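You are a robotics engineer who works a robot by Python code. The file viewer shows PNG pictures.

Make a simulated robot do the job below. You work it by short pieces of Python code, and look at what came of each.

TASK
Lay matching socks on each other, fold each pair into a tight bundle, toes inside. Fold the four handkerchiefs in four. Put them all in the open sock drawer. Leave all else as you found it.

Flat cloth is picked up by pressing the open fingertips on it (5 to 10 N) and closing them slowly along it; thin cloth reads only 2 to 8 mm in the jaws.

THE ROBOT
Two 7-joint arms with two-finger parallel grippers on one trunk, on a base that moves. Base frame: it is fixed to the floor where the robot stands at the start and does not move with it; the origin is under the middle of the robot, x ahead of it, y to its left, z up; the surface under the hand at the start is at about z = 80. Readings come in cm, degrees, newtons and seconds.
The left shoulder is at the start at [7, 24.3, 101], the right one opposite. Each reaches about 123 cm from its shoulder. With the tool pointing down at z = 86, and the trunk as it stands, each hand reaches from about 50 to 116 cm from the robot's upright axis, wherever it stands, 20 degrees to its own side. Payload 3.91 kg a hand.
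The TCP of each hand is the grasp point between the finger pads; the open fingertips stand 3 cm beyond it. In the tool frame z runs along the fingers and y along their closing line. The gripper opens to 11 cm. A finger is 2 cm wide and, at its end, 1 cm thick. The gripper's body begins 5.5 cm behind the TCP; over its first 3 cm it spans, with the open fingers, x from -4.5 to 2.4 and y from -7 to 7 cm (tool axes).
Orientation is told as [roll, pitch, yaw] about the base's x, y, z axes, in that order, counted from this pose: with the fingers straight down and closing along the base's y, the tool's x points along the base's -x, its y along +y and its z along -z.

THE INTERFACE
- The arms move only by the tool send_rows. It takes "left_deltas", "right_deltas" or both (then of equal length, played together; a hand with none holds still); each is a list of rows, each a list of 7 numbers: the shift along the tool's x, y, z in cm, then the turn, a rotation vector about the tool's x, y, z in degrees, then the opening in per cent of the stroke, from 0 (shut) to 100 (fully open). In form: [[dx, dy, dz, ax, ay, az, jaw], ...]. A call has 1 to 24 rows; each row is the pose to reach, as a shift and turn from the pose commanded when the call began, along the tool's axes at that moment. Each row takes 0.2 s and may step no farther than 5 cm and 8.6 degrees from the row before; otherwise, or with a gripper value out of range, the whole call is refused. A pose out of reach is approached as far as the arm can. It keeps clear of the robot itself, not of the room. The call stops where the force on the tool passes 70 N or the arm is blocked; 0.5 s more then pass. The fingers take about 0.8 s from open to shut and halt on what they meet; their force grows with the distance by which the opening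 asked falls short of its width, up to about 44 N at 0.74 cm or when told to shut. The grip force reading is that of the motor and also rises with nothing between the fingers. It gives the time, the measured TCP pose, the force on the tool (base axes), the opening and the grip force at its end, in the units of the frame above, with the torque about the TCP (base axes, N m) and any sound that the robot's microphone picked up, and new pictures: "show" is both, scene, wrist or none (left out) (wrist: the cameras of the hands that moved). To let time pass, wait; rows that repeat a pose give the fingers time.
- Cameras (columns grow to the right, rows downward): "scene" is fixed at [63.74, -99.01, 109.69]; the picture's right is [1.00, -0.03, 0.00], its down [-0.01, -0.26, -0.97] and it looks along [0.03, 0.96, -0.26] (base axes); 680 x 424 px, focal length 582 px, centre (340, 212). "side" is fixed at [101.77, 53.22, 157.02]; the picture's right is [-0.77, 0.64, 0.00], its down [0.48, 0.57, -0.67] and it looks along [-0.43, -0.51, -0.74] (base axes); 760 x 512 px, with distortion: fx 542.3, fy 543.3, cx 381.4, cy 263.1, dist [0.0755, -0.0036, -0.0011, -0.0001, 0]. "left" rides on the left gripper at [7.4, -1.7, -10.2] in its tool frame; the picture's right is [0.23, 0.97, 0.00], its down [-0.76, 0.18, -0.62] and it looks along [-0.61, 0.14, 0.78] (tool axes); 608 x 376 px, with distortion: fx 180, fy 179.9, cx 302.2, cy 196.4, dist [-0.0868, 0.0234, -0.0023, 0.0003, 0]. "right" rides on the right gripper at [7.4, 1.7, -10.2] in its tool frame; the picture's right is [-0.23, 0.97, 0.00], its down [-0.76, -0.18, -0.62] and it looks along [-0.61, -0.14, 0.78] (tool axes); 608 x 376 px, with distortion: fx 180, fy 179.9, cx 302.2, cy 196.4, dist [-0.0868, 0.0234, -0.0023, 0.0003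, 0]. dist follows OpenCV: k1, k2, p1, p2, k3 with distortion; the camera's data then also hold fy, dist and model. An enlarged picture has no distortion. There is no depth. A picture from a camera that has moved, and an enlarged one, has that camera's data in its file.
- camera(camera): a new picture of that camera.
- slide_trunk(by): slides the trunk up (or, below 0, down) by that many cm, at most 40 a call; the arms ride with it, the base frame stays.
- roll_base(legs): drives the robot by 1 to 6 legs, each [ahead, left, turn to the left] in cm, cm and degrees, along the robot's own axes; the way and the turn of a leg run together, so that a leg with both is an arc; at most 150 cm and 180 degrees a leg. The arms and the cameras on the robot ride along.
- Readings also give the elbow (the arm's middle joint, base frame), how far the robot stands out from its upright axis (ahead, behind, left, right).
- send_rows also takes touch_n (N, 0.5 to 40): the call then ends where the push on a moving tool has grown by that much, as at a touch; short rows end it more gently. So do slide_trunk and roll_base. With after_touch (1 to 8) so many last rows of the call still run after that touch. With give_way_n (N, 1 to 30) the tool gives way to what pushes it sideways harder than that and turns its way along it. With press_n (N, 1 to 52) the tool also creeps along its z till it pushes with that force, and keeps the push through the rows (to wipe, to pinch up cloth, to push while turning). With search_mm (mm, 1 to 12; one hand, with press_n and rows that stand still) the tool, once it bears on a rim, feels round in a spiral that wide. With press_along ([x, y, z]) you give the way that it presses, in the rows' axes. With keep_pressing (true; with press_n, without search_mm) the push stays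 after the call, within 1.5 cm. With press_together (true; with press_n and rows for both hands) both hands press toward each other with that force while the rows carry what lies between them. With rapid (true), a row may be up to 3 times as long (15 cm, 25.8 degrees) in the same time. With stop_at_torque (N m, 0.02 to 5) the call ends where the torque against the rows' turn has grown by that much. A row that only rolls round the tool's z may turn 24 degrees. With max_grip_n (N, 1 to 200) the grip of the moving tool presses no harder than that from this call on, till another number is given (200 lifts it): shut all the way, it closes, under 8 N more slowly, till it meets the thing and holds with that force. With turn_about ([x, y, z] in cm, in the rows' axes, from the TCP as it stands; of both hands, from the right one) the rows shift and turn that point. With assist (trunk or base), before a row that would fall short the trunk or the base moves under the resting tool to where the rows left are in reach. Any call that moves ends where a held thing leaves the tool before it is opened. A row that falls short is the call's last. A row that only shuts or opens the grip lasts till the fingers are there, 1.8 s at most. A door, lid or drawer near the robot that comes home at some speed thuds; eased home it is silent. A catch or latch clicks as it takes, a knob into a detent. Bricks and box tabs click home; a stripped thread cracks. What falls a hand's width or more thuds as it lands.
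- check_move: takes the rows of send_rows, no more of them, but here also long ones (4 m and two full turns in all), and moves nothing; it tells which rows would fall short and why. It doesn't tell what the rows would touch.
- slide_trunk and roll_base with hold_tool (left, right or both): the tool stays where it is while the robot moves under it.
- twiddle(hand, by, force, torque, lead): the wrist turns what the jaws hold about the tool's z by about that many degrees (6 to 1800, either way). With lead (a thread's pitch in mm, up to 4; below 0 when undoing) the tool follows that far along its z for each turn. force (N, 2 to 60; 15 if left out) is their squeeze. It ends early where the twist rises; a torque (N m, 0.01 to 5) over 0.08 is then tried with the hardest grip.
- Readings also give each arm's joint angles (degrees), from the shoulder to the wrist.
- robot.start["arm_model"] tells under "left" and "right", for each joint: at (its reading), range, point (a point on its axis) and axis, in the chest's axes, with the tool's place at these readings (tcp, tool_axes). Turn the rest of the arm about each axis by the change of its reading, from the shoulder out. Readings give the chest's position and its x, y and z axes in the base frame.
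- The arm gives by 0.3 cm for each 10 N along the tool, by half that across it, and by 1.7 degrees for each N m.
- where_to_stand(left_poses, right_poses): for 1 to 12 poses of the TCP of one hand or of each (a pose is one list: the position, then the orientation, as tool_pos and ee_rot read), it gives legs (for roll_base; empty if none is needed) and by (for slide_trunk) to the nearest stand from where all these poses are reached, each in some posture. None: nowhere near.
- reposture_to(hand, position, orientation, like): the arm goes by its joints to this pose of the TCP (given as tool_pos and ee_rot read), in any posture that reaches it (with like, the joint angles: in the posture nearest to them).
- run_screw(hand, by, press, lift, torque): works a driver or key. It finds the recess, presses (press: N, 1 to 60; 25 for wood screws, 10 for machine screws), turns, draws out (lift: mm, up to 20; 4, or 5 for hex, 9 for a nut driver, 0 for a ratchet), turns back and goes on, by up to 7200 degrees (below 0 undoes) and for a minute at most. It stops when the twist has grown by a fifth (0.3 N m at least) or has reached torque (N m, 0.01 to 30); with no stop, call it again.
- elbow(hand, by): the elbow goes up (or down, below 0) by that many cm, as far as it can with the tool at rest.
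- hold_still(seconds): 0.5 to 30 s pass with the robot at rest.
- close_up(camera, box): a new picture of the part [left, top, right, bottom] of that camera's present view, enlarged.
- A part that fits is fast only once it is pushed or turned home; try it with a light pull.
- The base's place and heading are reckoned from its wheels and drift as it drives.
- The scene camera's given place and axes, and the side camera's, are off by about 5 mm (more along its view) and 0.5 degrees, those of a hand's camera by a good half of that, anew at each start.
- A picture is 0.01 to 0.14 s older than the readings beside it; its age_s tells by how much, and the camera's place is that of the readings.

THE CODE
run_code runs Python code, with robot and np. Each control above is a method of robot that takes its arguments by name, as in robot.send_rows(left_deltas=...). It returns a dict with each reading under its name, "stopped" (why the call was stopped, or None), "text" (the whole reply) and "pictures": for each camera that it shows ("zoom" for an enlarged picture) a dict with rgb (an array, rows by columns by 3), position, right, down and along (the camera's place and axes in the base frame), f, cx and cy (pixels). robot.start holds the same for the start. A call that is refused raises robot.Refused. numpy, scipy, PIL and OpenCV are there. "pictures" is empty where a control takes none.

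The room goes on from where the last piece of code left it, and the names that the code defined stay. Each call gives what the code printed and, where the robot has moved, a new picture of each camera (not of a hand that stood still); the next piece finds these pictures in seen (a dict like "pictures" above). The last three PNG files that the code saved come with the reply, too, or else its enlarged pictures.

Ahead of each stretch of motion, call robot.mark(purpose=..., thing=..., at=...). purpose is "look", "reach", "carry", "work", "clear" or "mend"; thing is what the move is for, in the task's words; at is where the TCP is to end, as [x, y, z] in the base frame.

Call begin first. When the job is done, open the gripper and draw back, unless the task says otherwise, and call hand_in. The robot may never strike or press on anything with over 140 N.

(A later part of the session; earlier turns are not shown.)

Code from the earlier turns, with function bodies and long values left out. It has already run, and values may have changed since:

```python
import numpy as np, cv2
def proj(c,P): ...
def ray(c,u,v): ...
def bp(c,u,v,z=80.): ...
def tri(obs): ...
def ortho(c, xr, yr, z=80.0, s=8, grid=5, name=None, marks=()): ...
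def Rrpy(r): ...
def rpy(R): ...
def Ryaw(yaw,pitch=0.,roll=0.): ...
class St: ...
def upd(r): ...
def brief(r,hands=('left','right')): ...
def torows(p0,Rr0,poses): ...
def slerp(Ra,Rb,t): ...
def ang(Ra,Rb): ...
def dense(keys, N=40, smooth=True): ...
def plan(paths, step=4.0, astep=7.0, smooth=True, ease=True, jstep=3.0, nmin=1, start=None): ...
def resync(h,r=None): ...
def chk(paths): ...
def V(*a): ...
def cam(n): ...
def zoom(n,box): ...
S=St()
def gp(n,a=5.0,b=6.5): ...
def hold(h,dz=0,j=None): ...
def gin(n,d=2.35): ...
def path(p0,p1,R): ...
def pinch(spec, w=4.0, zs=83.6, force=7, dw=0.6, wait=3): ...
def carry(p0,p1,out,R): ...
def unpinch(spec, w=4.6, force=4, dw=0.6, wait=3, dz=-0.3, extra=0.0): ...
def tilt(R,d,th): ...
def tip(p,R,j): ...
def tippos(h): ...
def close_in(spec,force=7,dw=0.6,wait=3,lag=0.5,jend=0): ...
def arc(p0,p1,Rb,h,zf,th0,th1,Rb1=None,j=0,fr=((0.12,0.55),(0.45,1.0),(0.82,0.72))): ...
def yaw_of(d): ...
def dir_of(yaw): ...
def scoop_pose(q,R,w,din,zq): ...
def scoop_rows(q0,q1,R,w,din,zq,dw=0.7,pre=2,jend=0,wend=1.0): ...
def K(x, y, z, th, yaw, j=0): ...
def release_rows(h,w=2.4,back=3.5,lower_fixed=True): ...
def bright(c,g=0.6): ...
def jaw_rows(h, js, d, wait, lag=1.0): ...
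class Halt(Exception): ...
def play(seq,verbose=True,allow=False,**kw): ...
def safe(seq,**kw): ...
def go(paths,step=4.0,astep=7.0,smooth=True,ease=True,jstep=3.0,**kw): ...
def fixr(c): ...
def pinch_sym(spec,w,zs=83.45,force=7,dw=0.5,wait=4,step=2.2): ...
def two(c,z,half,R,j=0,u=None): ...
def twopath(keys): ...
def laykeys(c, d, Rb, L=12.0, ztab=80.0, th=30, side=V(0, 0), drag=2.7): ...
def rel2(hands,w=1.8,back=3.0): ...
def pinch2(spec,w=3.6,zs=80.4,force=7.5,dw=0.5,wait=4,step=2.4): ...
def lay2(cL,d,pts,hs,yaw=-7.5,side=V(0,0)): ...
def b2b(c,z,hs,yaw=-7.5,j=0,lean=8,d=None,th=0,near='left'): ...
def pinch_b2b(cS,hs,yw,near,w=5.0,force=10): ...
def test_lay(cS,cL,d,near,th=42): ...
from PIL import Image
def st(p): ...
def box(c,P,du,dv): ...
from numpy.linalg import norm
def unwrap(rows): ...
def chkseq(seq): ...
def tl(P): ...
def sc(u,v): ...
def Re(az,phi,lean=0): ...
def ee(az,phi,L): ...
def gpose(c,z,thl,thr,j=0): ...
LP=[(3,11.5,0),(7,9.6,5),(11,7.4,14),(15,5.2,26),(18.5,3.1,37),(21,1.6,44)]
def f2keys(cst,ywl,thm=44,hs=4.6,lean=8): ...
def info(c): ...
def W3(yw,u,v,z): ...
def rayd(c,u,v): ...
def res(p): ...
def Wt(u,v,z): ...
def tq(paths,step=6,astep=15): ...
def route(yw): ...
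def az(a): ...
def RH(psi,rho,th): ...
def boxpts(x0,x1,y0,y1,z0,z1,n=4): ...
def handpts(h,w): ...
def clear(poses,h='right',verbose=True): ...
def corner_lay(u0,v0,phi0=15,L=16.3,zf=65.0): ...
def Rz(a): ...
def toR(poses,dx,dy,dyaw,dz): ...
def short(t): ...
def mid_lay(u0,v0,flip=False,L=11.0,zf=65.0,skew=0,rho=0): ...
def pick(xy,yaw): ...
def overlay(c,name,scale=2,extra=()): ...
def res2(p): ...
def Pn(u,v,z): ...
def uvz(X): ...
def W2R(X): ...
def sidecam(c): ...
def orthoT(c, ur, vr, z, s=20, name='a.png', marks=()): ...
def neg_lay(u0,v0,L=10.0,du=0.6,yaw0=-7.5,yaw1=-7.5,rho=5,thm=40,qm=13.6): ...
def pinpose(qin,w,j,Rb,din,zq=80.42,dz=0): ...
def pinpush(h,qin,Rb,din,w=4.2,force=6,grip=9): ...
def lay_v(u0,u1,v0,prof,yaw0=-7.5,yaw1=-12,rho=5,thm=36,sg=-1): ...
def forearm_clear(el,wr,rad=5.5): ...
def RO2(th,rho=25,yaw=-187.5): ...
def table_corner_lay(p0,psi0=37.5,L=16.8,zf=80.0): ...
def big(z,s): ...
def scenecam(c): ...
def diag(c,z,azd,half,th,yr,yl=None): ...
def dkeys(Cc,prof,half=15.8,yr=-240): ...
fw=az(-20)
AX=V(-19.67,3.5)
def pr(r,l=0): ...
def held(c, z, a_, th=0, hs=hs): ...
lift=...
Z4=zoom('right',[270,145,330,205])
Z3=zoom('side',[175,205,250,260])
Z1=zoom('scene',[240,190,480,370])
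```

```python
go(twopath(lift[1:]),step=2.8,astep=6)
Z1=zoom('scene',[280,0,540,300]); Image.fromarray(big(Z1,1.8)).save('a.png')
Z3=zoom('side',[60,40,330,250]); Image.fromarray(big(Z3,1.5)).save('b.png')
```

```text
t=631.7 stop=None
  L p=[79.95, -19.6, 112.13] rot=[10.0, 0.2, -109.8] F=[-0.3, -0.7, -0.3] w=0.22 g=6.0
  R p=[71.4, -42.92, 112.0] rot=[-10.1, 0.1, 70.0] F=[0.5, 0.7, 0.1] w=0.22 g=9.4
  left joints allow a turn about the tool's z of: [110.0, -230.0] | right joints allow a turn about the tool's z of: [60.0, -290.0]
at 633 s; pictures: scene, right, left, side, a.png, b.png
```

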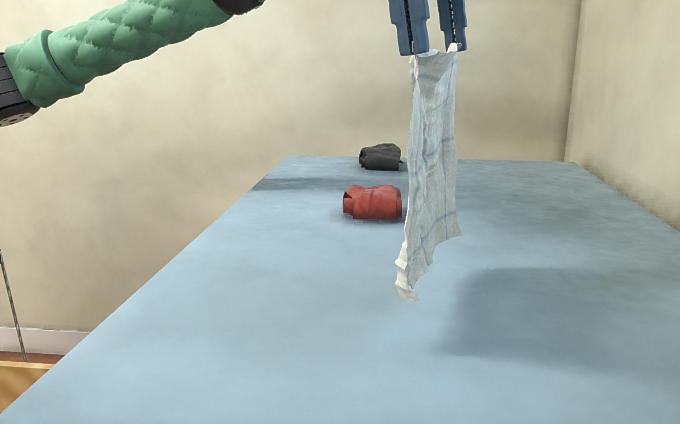

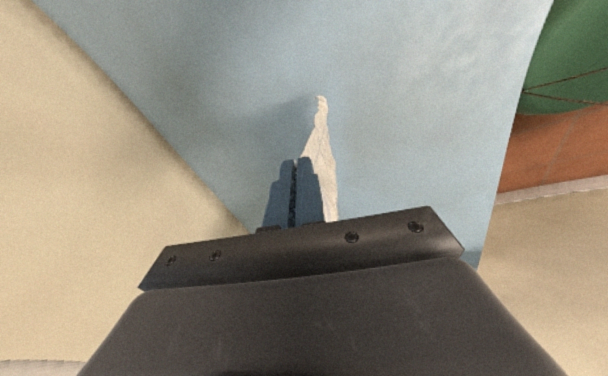

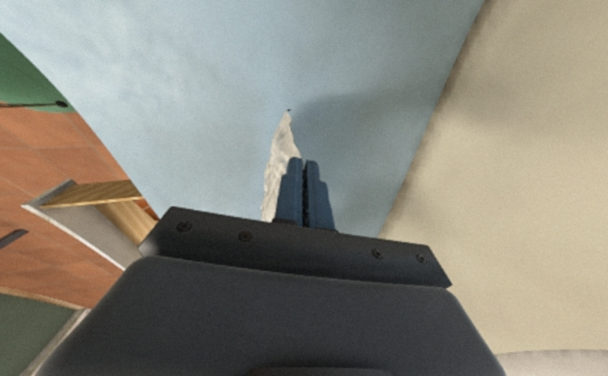

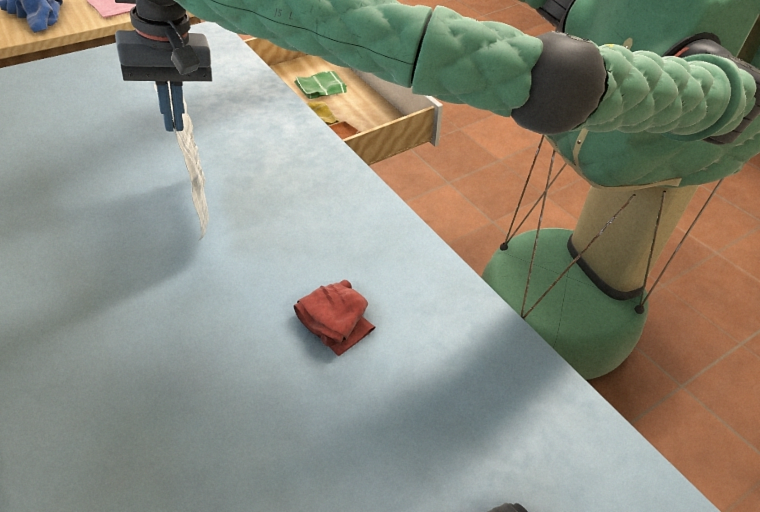

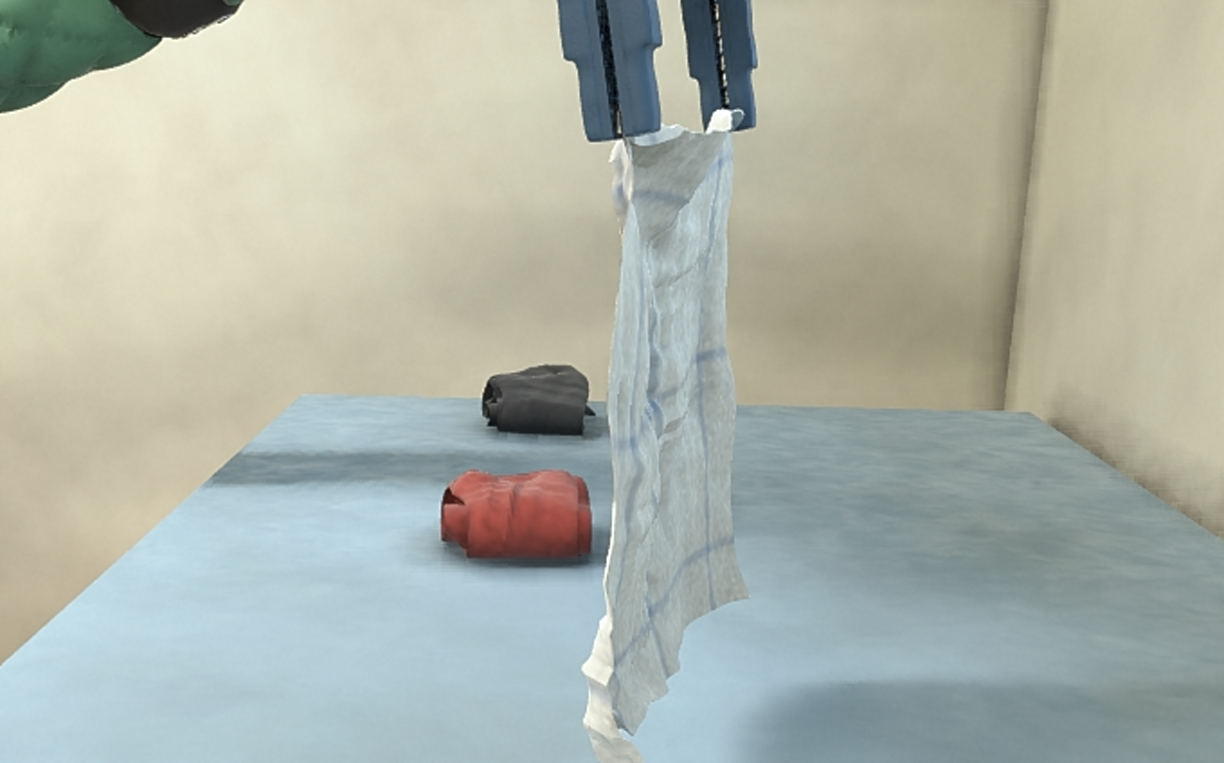

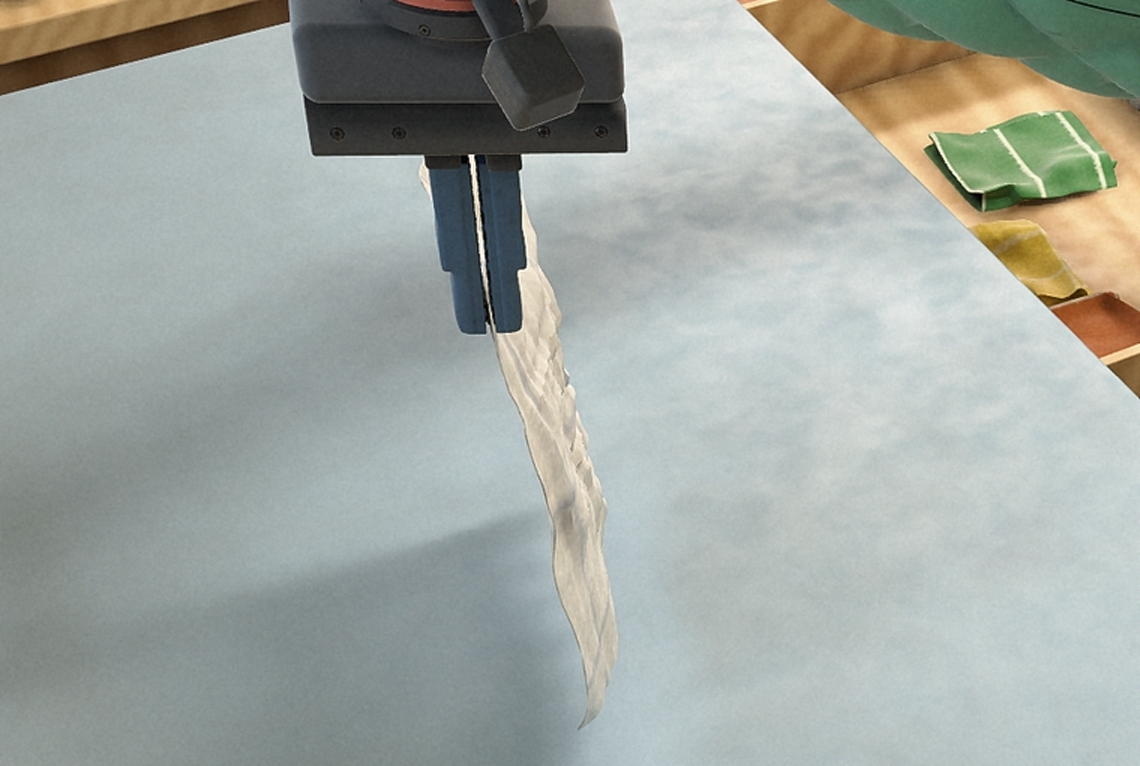

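```python
lay=[held(pr(102-s),z,70,th) for s,z,th in [(0.6,105.6,12),(6.5,99.8,16),(14,93.2,22),(21,87.6,28),(26,83.9,33),(28,82.2,35),(28.2,81.2,35)]]
robot.mark(purpose="mend",thing="white handkerchief: lay it open",at=list(np.round(lay[-1][0][0],1)))
go(twopath(lay),step=2.6,astep=6)
Z1=zoom('scene',[150,190,480,370]); Image.fromarray(big(Z1,1.8)).save('a.png')
Z3=zoom('side',[170,110,420,280]); Image.fromarray(big(Z3,1.5)).save('b.png')
```

```text
t=638.0 stop=None
  L p=[52.3, -9.46, 83.53] rot=[34.9, 0.4, -109.9] F=[-0.9, -0.7, -1.6] w=0.22 g=5.7
  R p=[43.76, -33.03, 83.3] rot=[-35.0, -0.3, 70.1] F=[1.3, 1.0, 0.8] w=0.22 g=9.2
  left joints allow a turn about the tool's z of: [190.0, -220.0] | right joints allow a turn about the tool's z of: [0.0, -360.0]
at 638 s; pictures: scene, right, left, side, a.png, b.png
```

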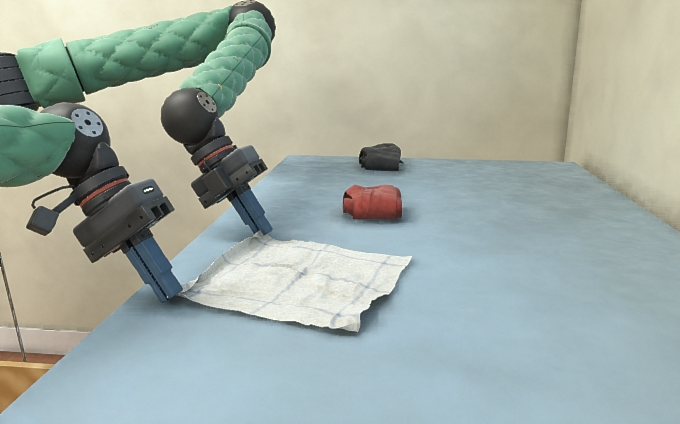

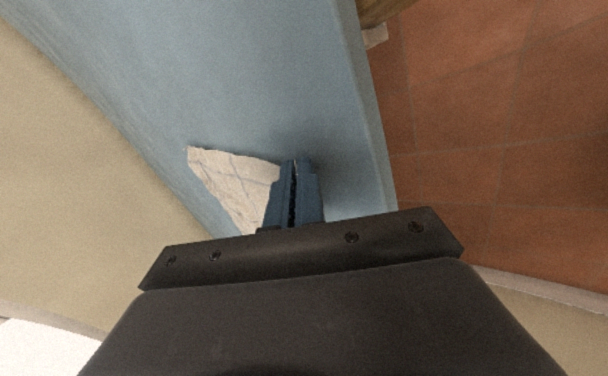

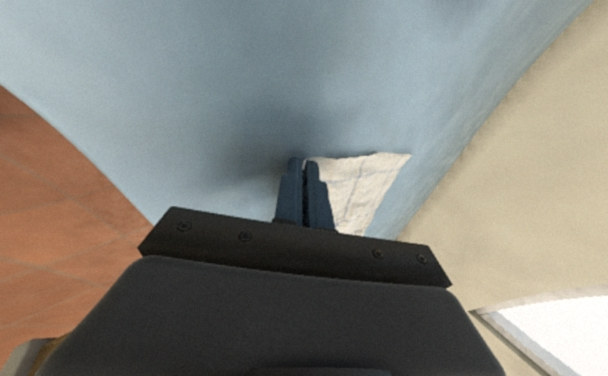

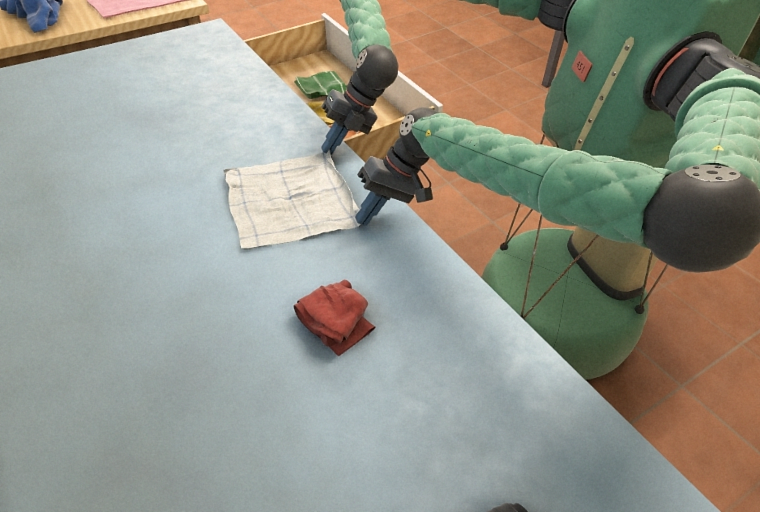

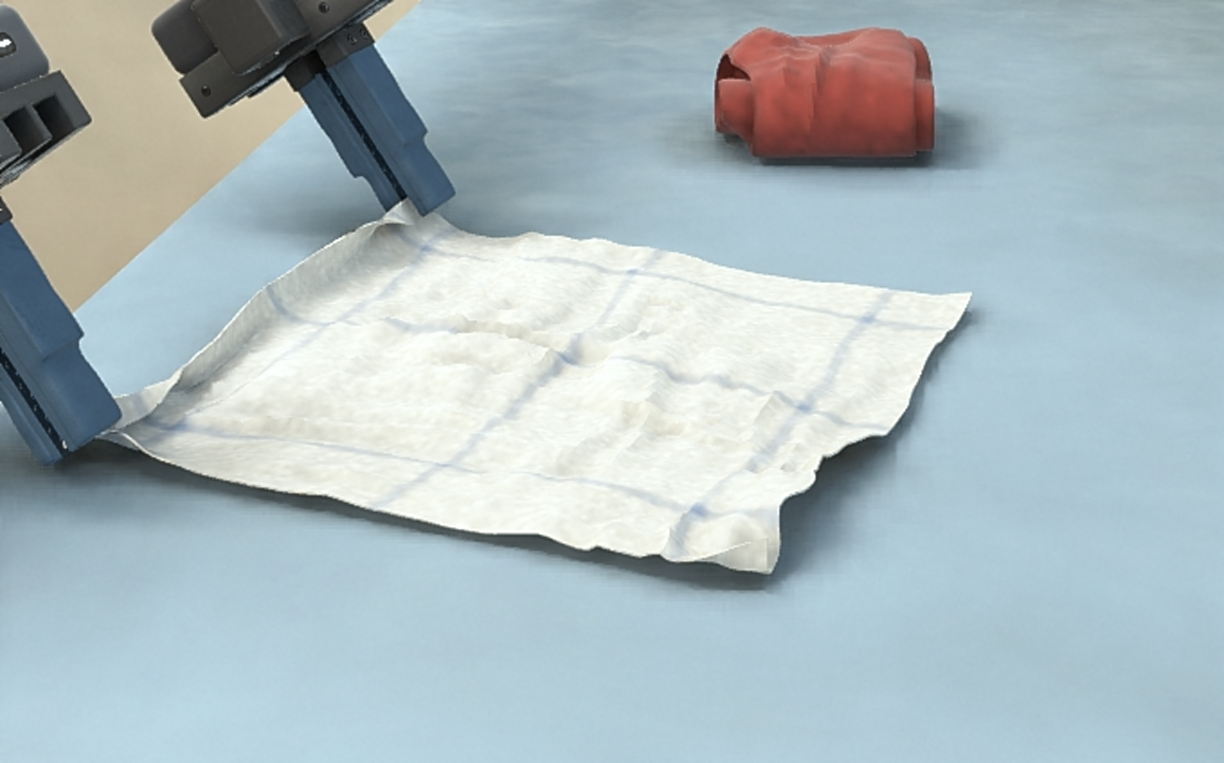

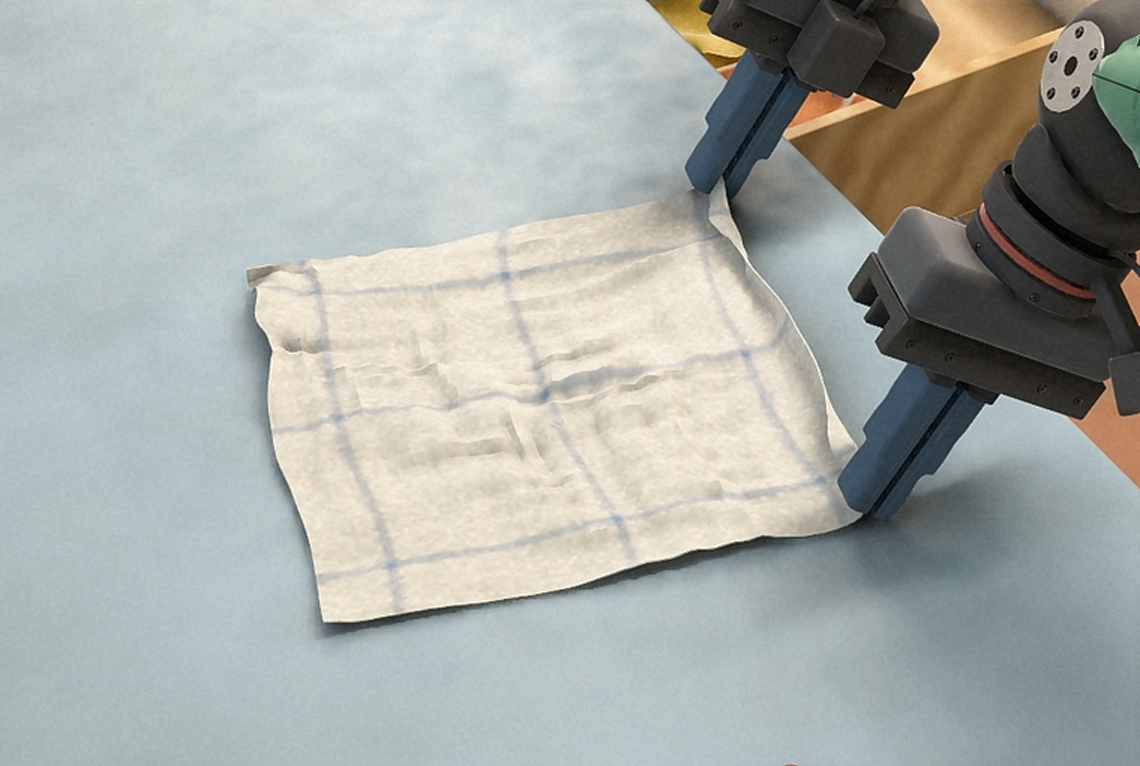

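```python
op,kb=rel2(('left','right'),w=1.8,back=3.0)
robot.mark(purpose="clear",thing="white handkerchief",at=list(np.round(kb['right'][0],1)))
play(op,verbose=False)
k1=held(pr(76),87.5,70,20,hs=12); k2=held(pr(85.8),88,70,0,hs=9.9)
robot.mark(purpose="reach",thing="white handkerchief's middle line",at=list(np.round(k2[0][0],1)))
go({h:[kb[h],(k1[i][0],k1[i][1],2.6),(k2[i][0],k2[i][1],3.5)] for i,h in enumerate(('left','right'))},step=3.0)
def orthoR(c,rr,lr,z=80.3,s=20,name='a.png',grid=2):
    M=Rz(20); c2=dict(c); c2['position']=M@(np.asarray(c['position'])-V(*AX,0))
    for k in ('right','down','along'): c2[k]=M@np.asarray(c[k])
    return ortho(c2,rr,lr,z=z,s=s,grid=grid,name=name)
cl=cam('left'); cr=fixr(cam('right')); Z3=zoom('side',[190,120,400,270])
orthoR(cl,(68,104),(-6,20),s=24,name='a.png'); orthoR(cr,(68,104),(-20,6),s=24,name='b.png'); orthoR(sidecam(Z3),(68,104),(-18,18),s=24,name='c.png')
```

```text
t=641.0 stop=None
  L p=[64.35, -16.55, 90.86] rot=[-0.3, 0.3, -110.1] F=[-0.3, -0.8, 0.2] w=3.52 g=0.0
  R p=[57.49, -35.11, 90.68] rot=[-0.2, 0.0, 70.2] F=[0.3, 0.2, -0.3] w=3.52 g=0.0
  left joints allow a turn about the tool's z of: [130.0, -220.0] | right joints allow a turn about the tool's z of: [20.0, -310.0]
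at 641 s; pictures: scene, right, left, side, a.png, b.png, c.png
```

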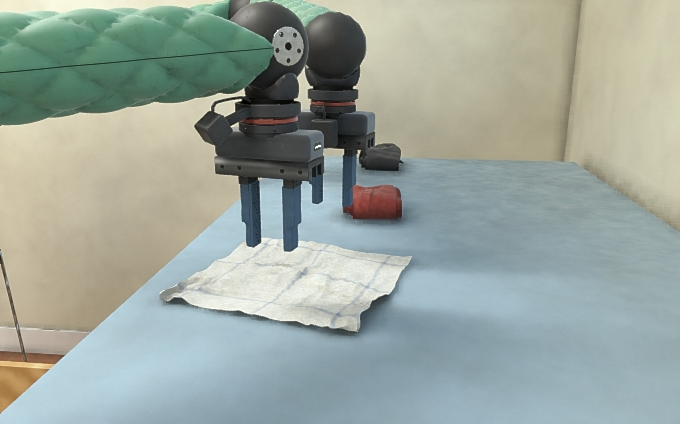

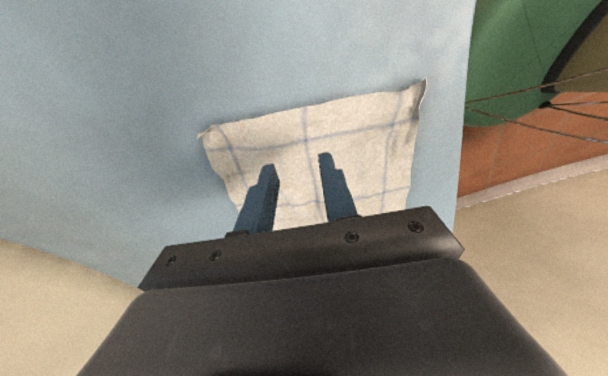

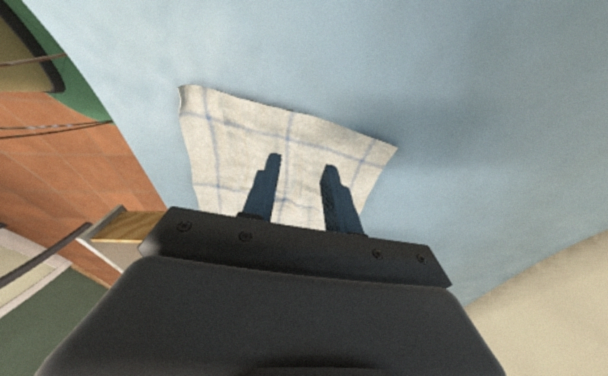

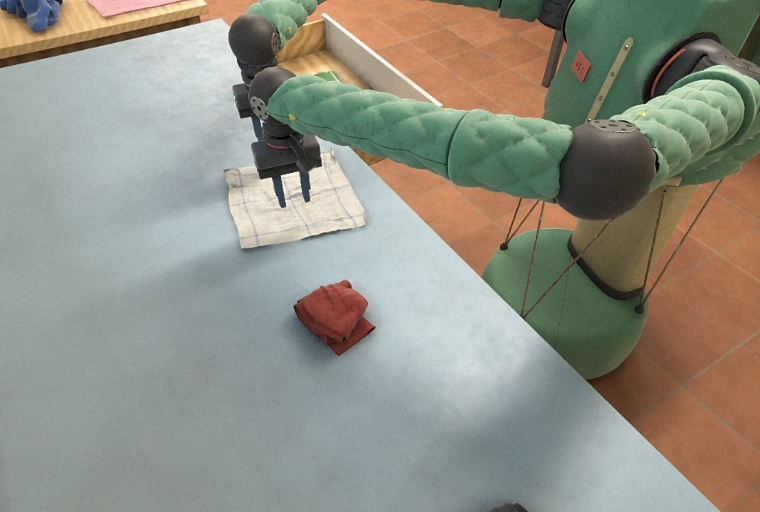

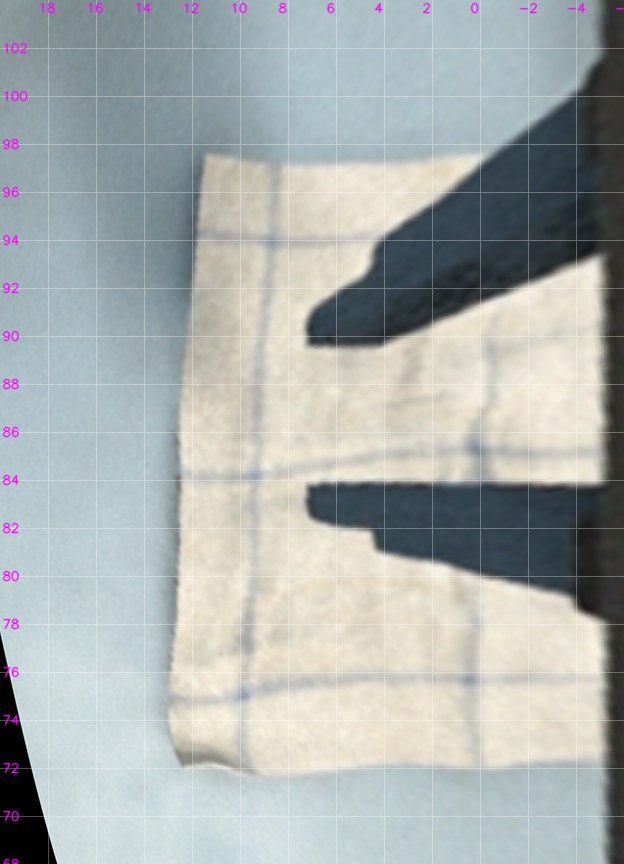

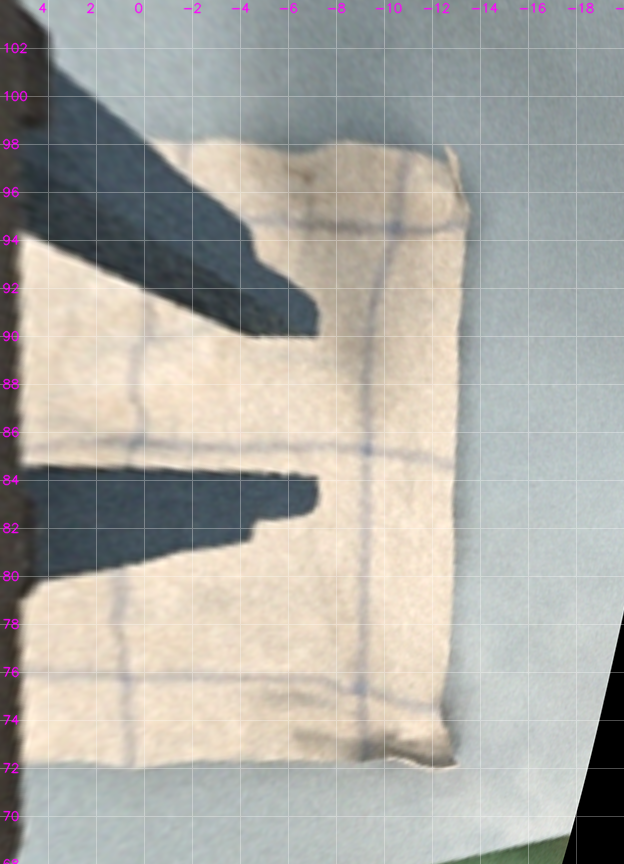

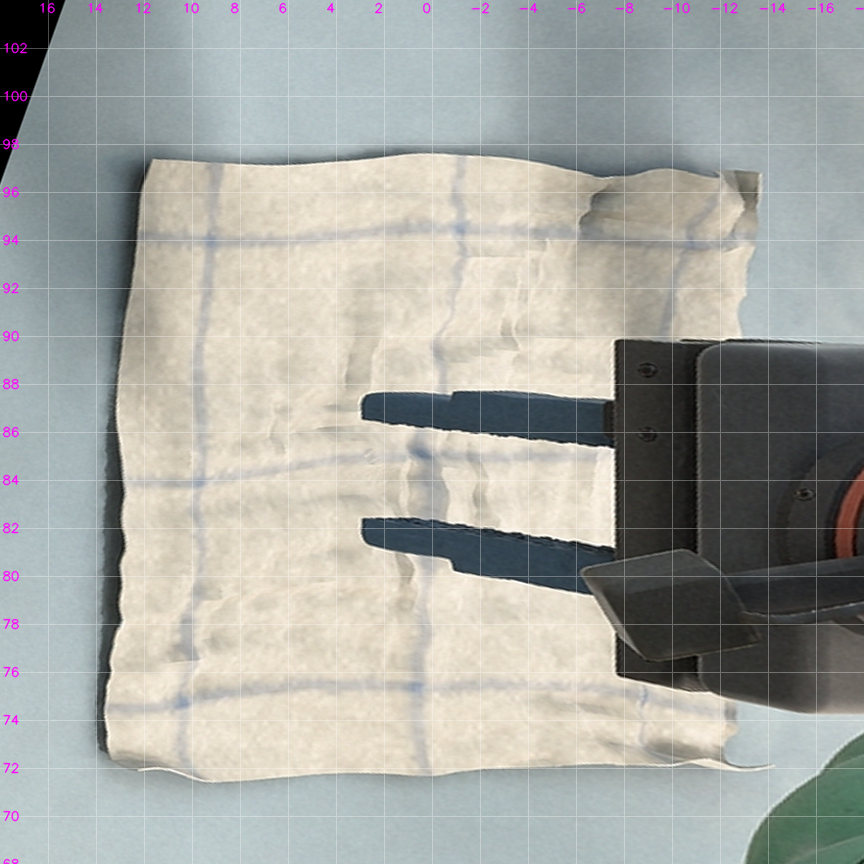

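```python
cL=pr(84.45,9.3); cR_=pr(85.05,-9.6); RL=Ryaw(-108.5); RR=Ryaw(-288.5)
hs1=norm(cL-cR_)/2; cm=(cL+cR_)/2
fw2=az(-13)
ch=pr(95,-0.5)
up=[held(cm+0.3*fw,85,71.8,0,hs=hs1),held(cm+3*fw,92,73,0,hs=hs1),held(cm+7*fw,94.5,76,0,hs=hs1+0.1),held(ch,94.3,77,0,hs=hs1+0.2)]
lay1=[held(ch-s*fw2,80+h,77,th,hs=hs1+0.2+0.25*s/17.6) for s,h,th in [(2.2,11.7,0),(6.2,9.7,5),(10.3,6.7,16),(14.4,3.3,28),(17.6,1.1,34)]]
ok,t=tq(twopath([(tip(V(*cL,81),RL,3.5),tip(V(*cR_,81),RR,3.5))]+up+lay1),3,8); print(ok,t)
if ok:
    robot.mark(purpose="reach",thing="white handkerchief's middle line",at=list(np.round(tip(V(*cL,80.4),RL,0)[0],1)))
    r=pinch2({'left':(cL,RL),'right':(cR_,RR)},w=3.5)
```

```text
True 
t=645.2 stop=None
  L p=[62.84, -16.65, 83.1] rot=[0.0, 0.5, -108.5] F=[-0.9, 0.9, 8.1] w=0.18 g=44.2
  R p=[57.0, -34.62, 83.12] rot=[0.2, -0.1, 71.8] F=[-1.4, 0.3, 6.0] w=0.18 g=44.0
  left joints allow a turn about the tool's z of: [140.0, -220.0] | right joints allow a turn about the tool's z of: [20.0, -310.0]
at 645 s; pictures: scene, right, left, side
```

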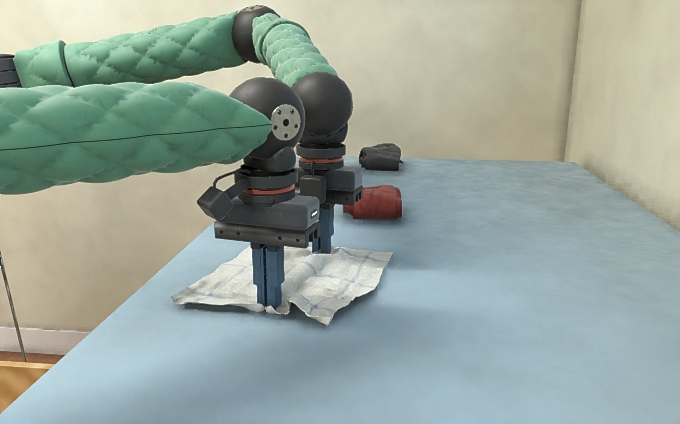

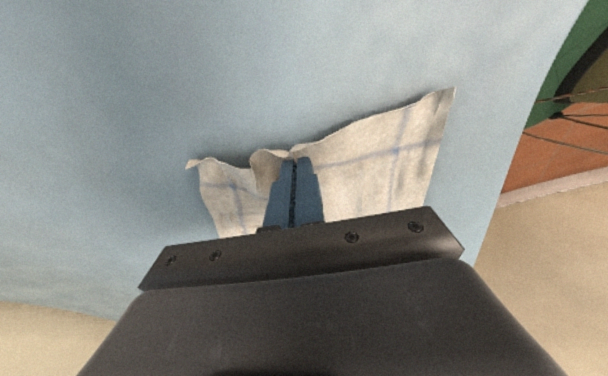

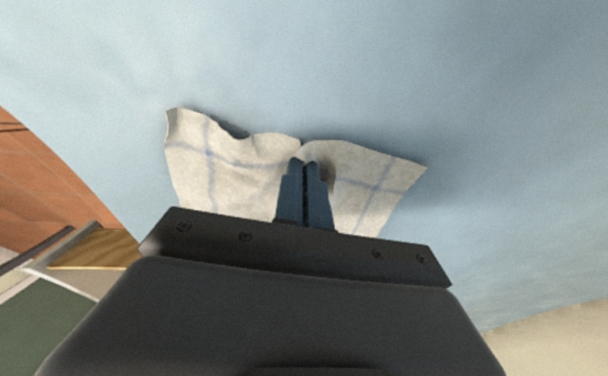

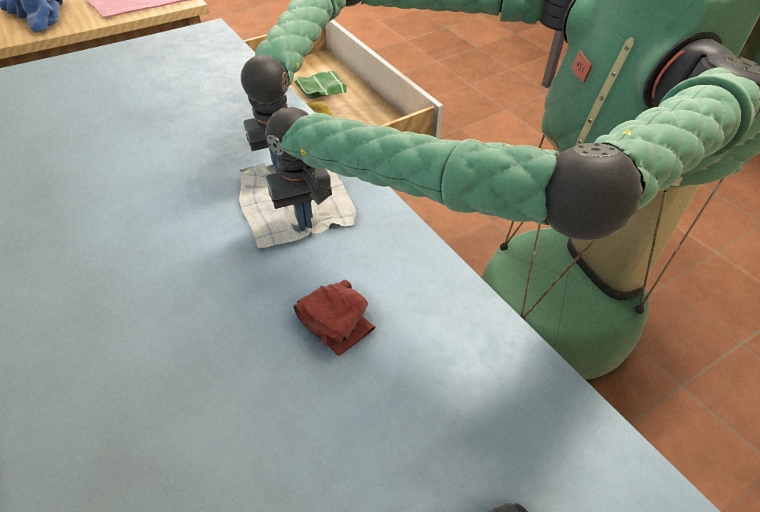

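```python
robot.mark(purpose="work",thing="white handkerchief: first fold",at=list(np.round(lay1[-1][0][0],1)))
go(twopath(up),step=2.4,astep=6)
Z1=zoom('scene',[290,130,480,330]); Image.fromarray(big(Z1,1.8)).save('a.png')
Z2=zoom('left',[220,70,380,220]); Z4=zoom('right',[220,70,380,220]); Image.fromarray(np.hstack([Z2['rgb'],Z4['rgb']])).save('b.png')
```

```text
t=647.8 stop=None
  L p=[71.62, -19.93, 97.2] rot=[0.0, -0.3, -103.0] F=[-0.1, -0.8, 0.1] w=0.18 g=44.0
  R p=[67.06, -38.83, 97.23] rot=[-0.6, 0.1, 76.8] F=[0.7, 0.3, -0.2] w=0.18 g=43.9
  left joints allow a turn about the tool's z of: [130.0, -220.0] | right joints allow a turn about the tool's z of: [40.0, -300.0]
at 649 s; pictures: scene, right, left, side, a.png, b.png
```

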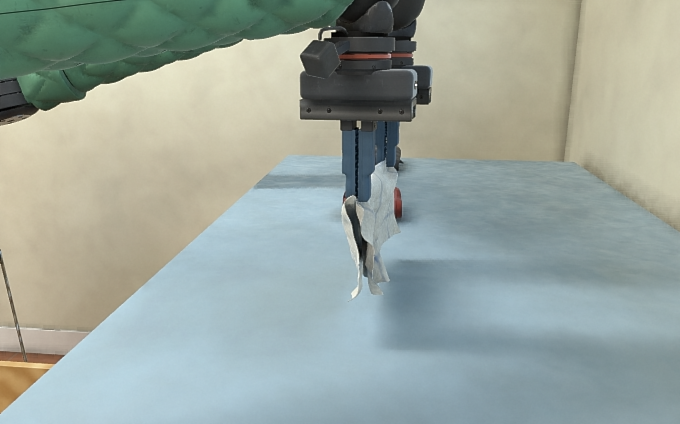

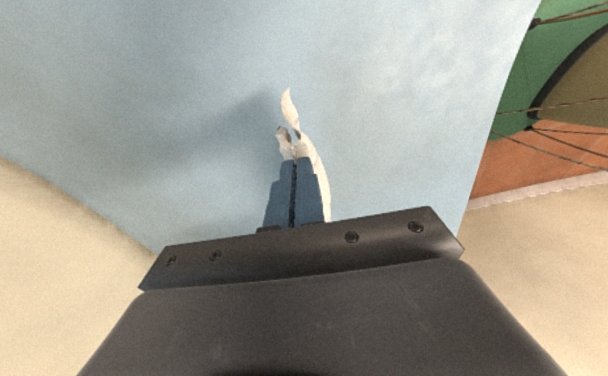

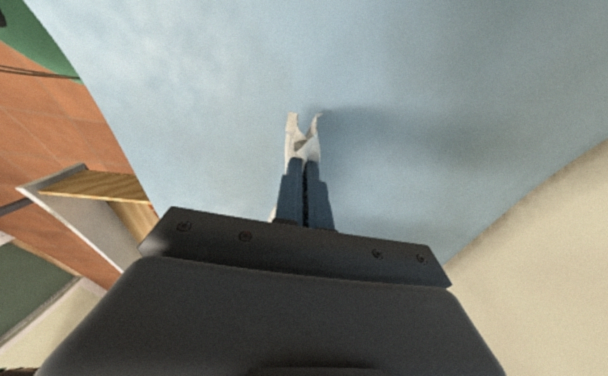

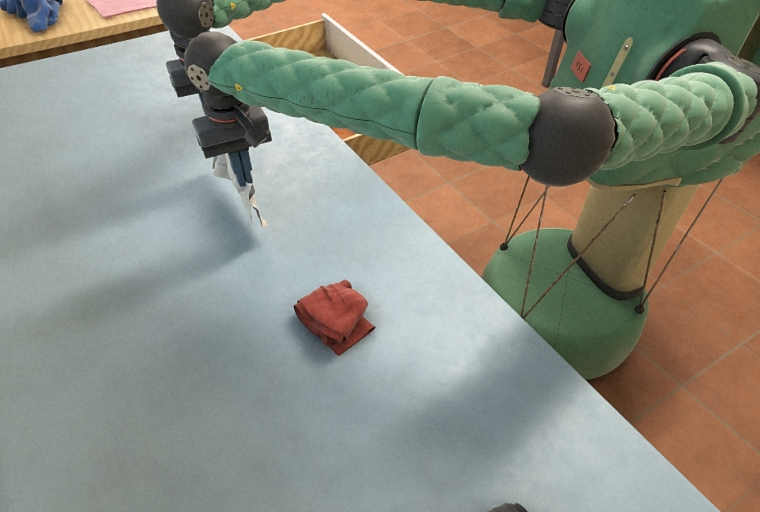

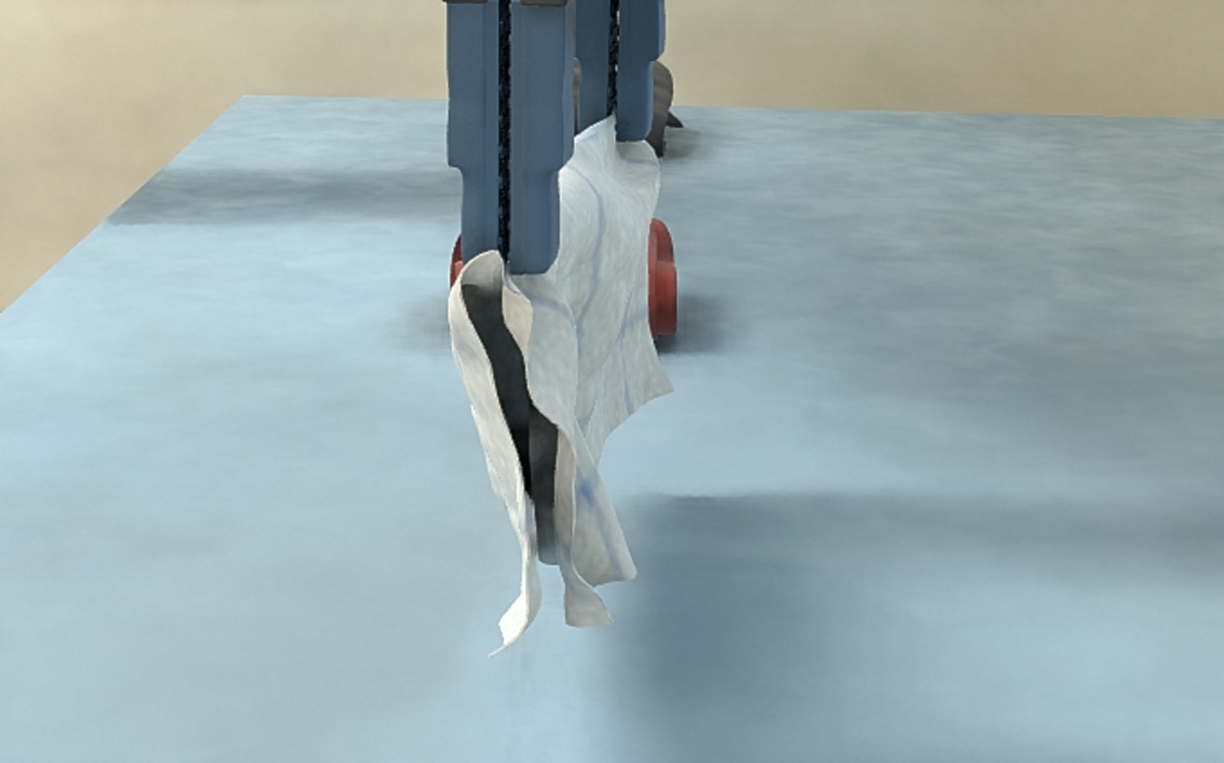

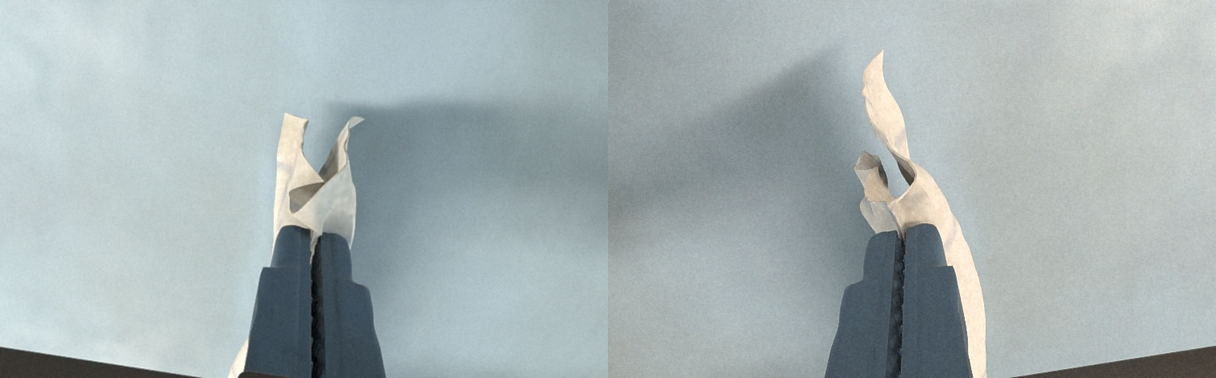

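```python
go(twopath(lay1),step=2.2,astep=6)
Z1=zoom('scene',[190,190,420,340]); Image.fromarray(big(Z1,1.8)).save('a.png')
Z3=zoom('side',[220,120,400,270]); orthoR(sidecam(Z3),(70,98),(-18,18),s=26,name='b.png')
```

```text
t=652.2 stop=None
  L p=[52.86, -15.47, 83.5] rot=[33.7, -0.5, -103.1] F=[-1.0, -2.0, -1.2] w=0.18 g=43.7
  R p=[48.37, -34.72, 83.39] rot=[-34.2, -0.2, 76.9] F=[1.1, 2.6, 0.7] w=0.18 g=43.2
  left joints allow a turn about the tool's z of: [190.0, -200.0] | right joints allow a turn about the tool's z of: [60.0, -350.0]
at 653 s; pictures: scene, right, left, side, a.png, b.png
```

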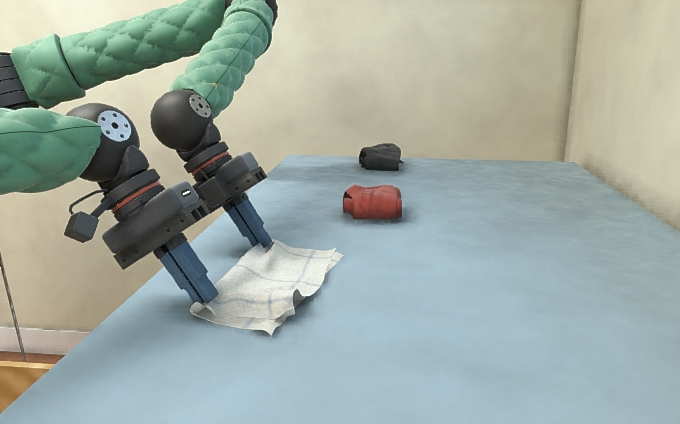

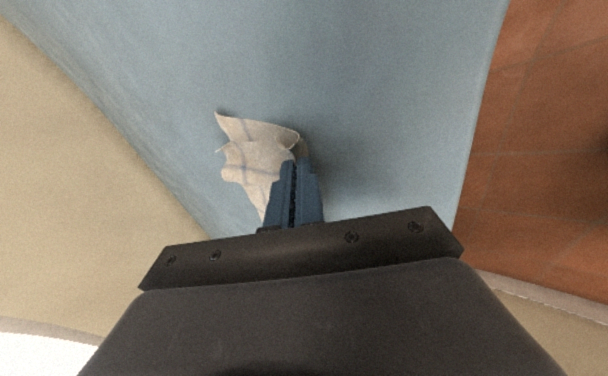

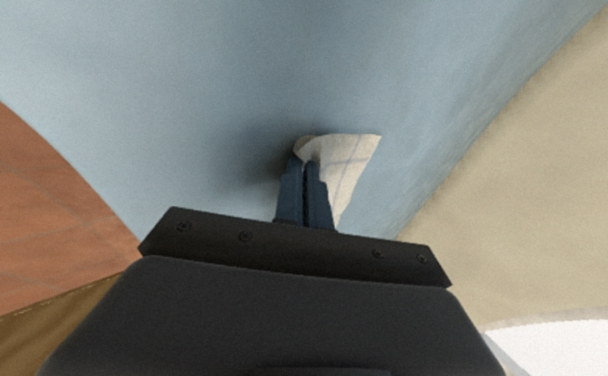

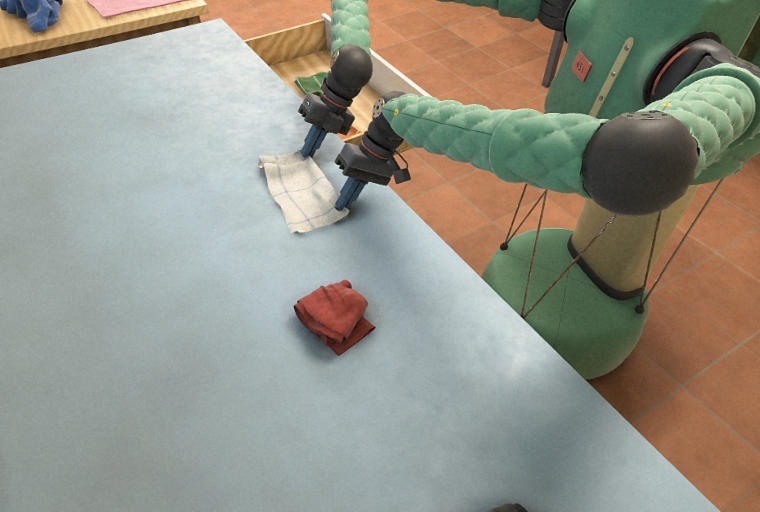

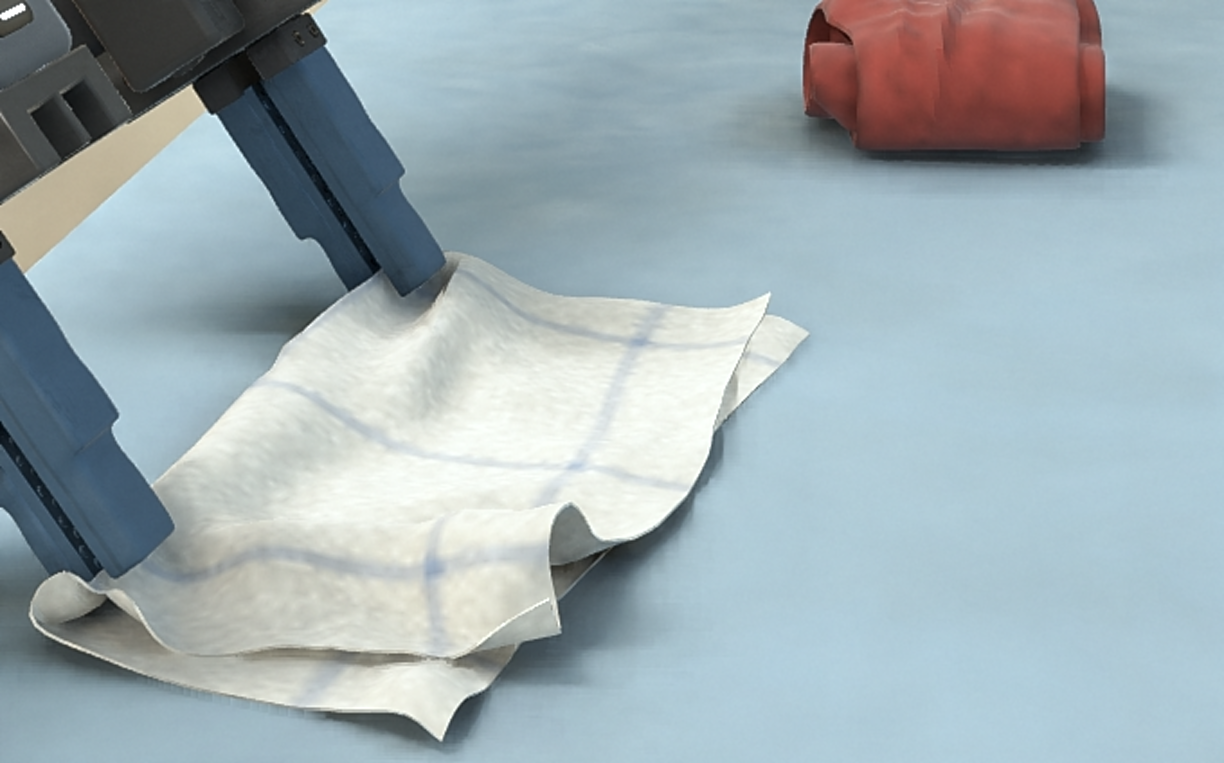

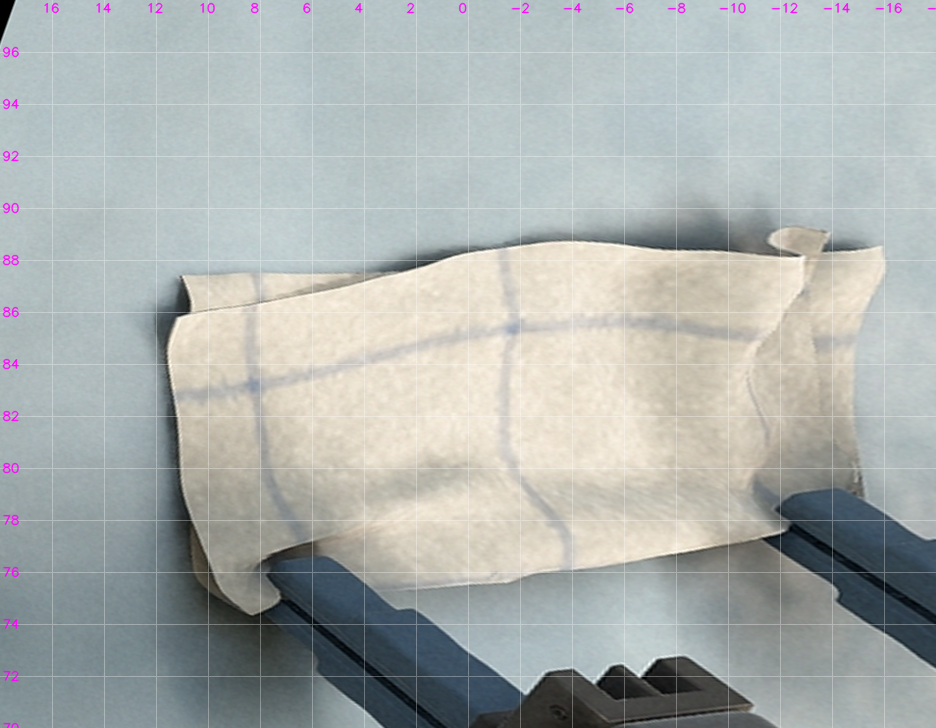

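```python
op,kb=rel2(('left','right'),w=1.8,back=3.5)
cS=pr(82.4,-1.0)
k1=b2b(pr(76.5,-2),88.5,9.5,yaw=-85,j=3,lean=2,d=-fw2,th=15); k2=b2b(pr(80.5,-1.3),89,7.5,yaw=-45,j=5,lean=6); k3=b2b(cS,87.5,4.8,yaw=-14,j=6,lean=8)
hang=pr(82.5,-9); dl=az(76)
layk=[b2b(hang+s*dl,80+h,4.6,yaw=-14,d=dl,th=th) for s,h,th in LP]
P={h:[kb[h],k1[i],k2[i],k3[i]] for i,h in enumerate(('left','right'))}
full={h:P[h]+[k[i] for k in [b2b(cS,80.5,4.6,yaw=-14),b2b(hang,93.3,4.6,yaw=-14)]+layk] for i,h in enumerate(('left','right'))}
print(LP); print(tq(full,4,10))
```

```text
[(3, 11.5, 0), (7, 9.6, 5), (11, 7.4, 14), (15, 5.2, 26), (18.5, 3.1, 37), (21, 1.6, 44)]
(True, '')
at 653 s; pictures: scene, side
```

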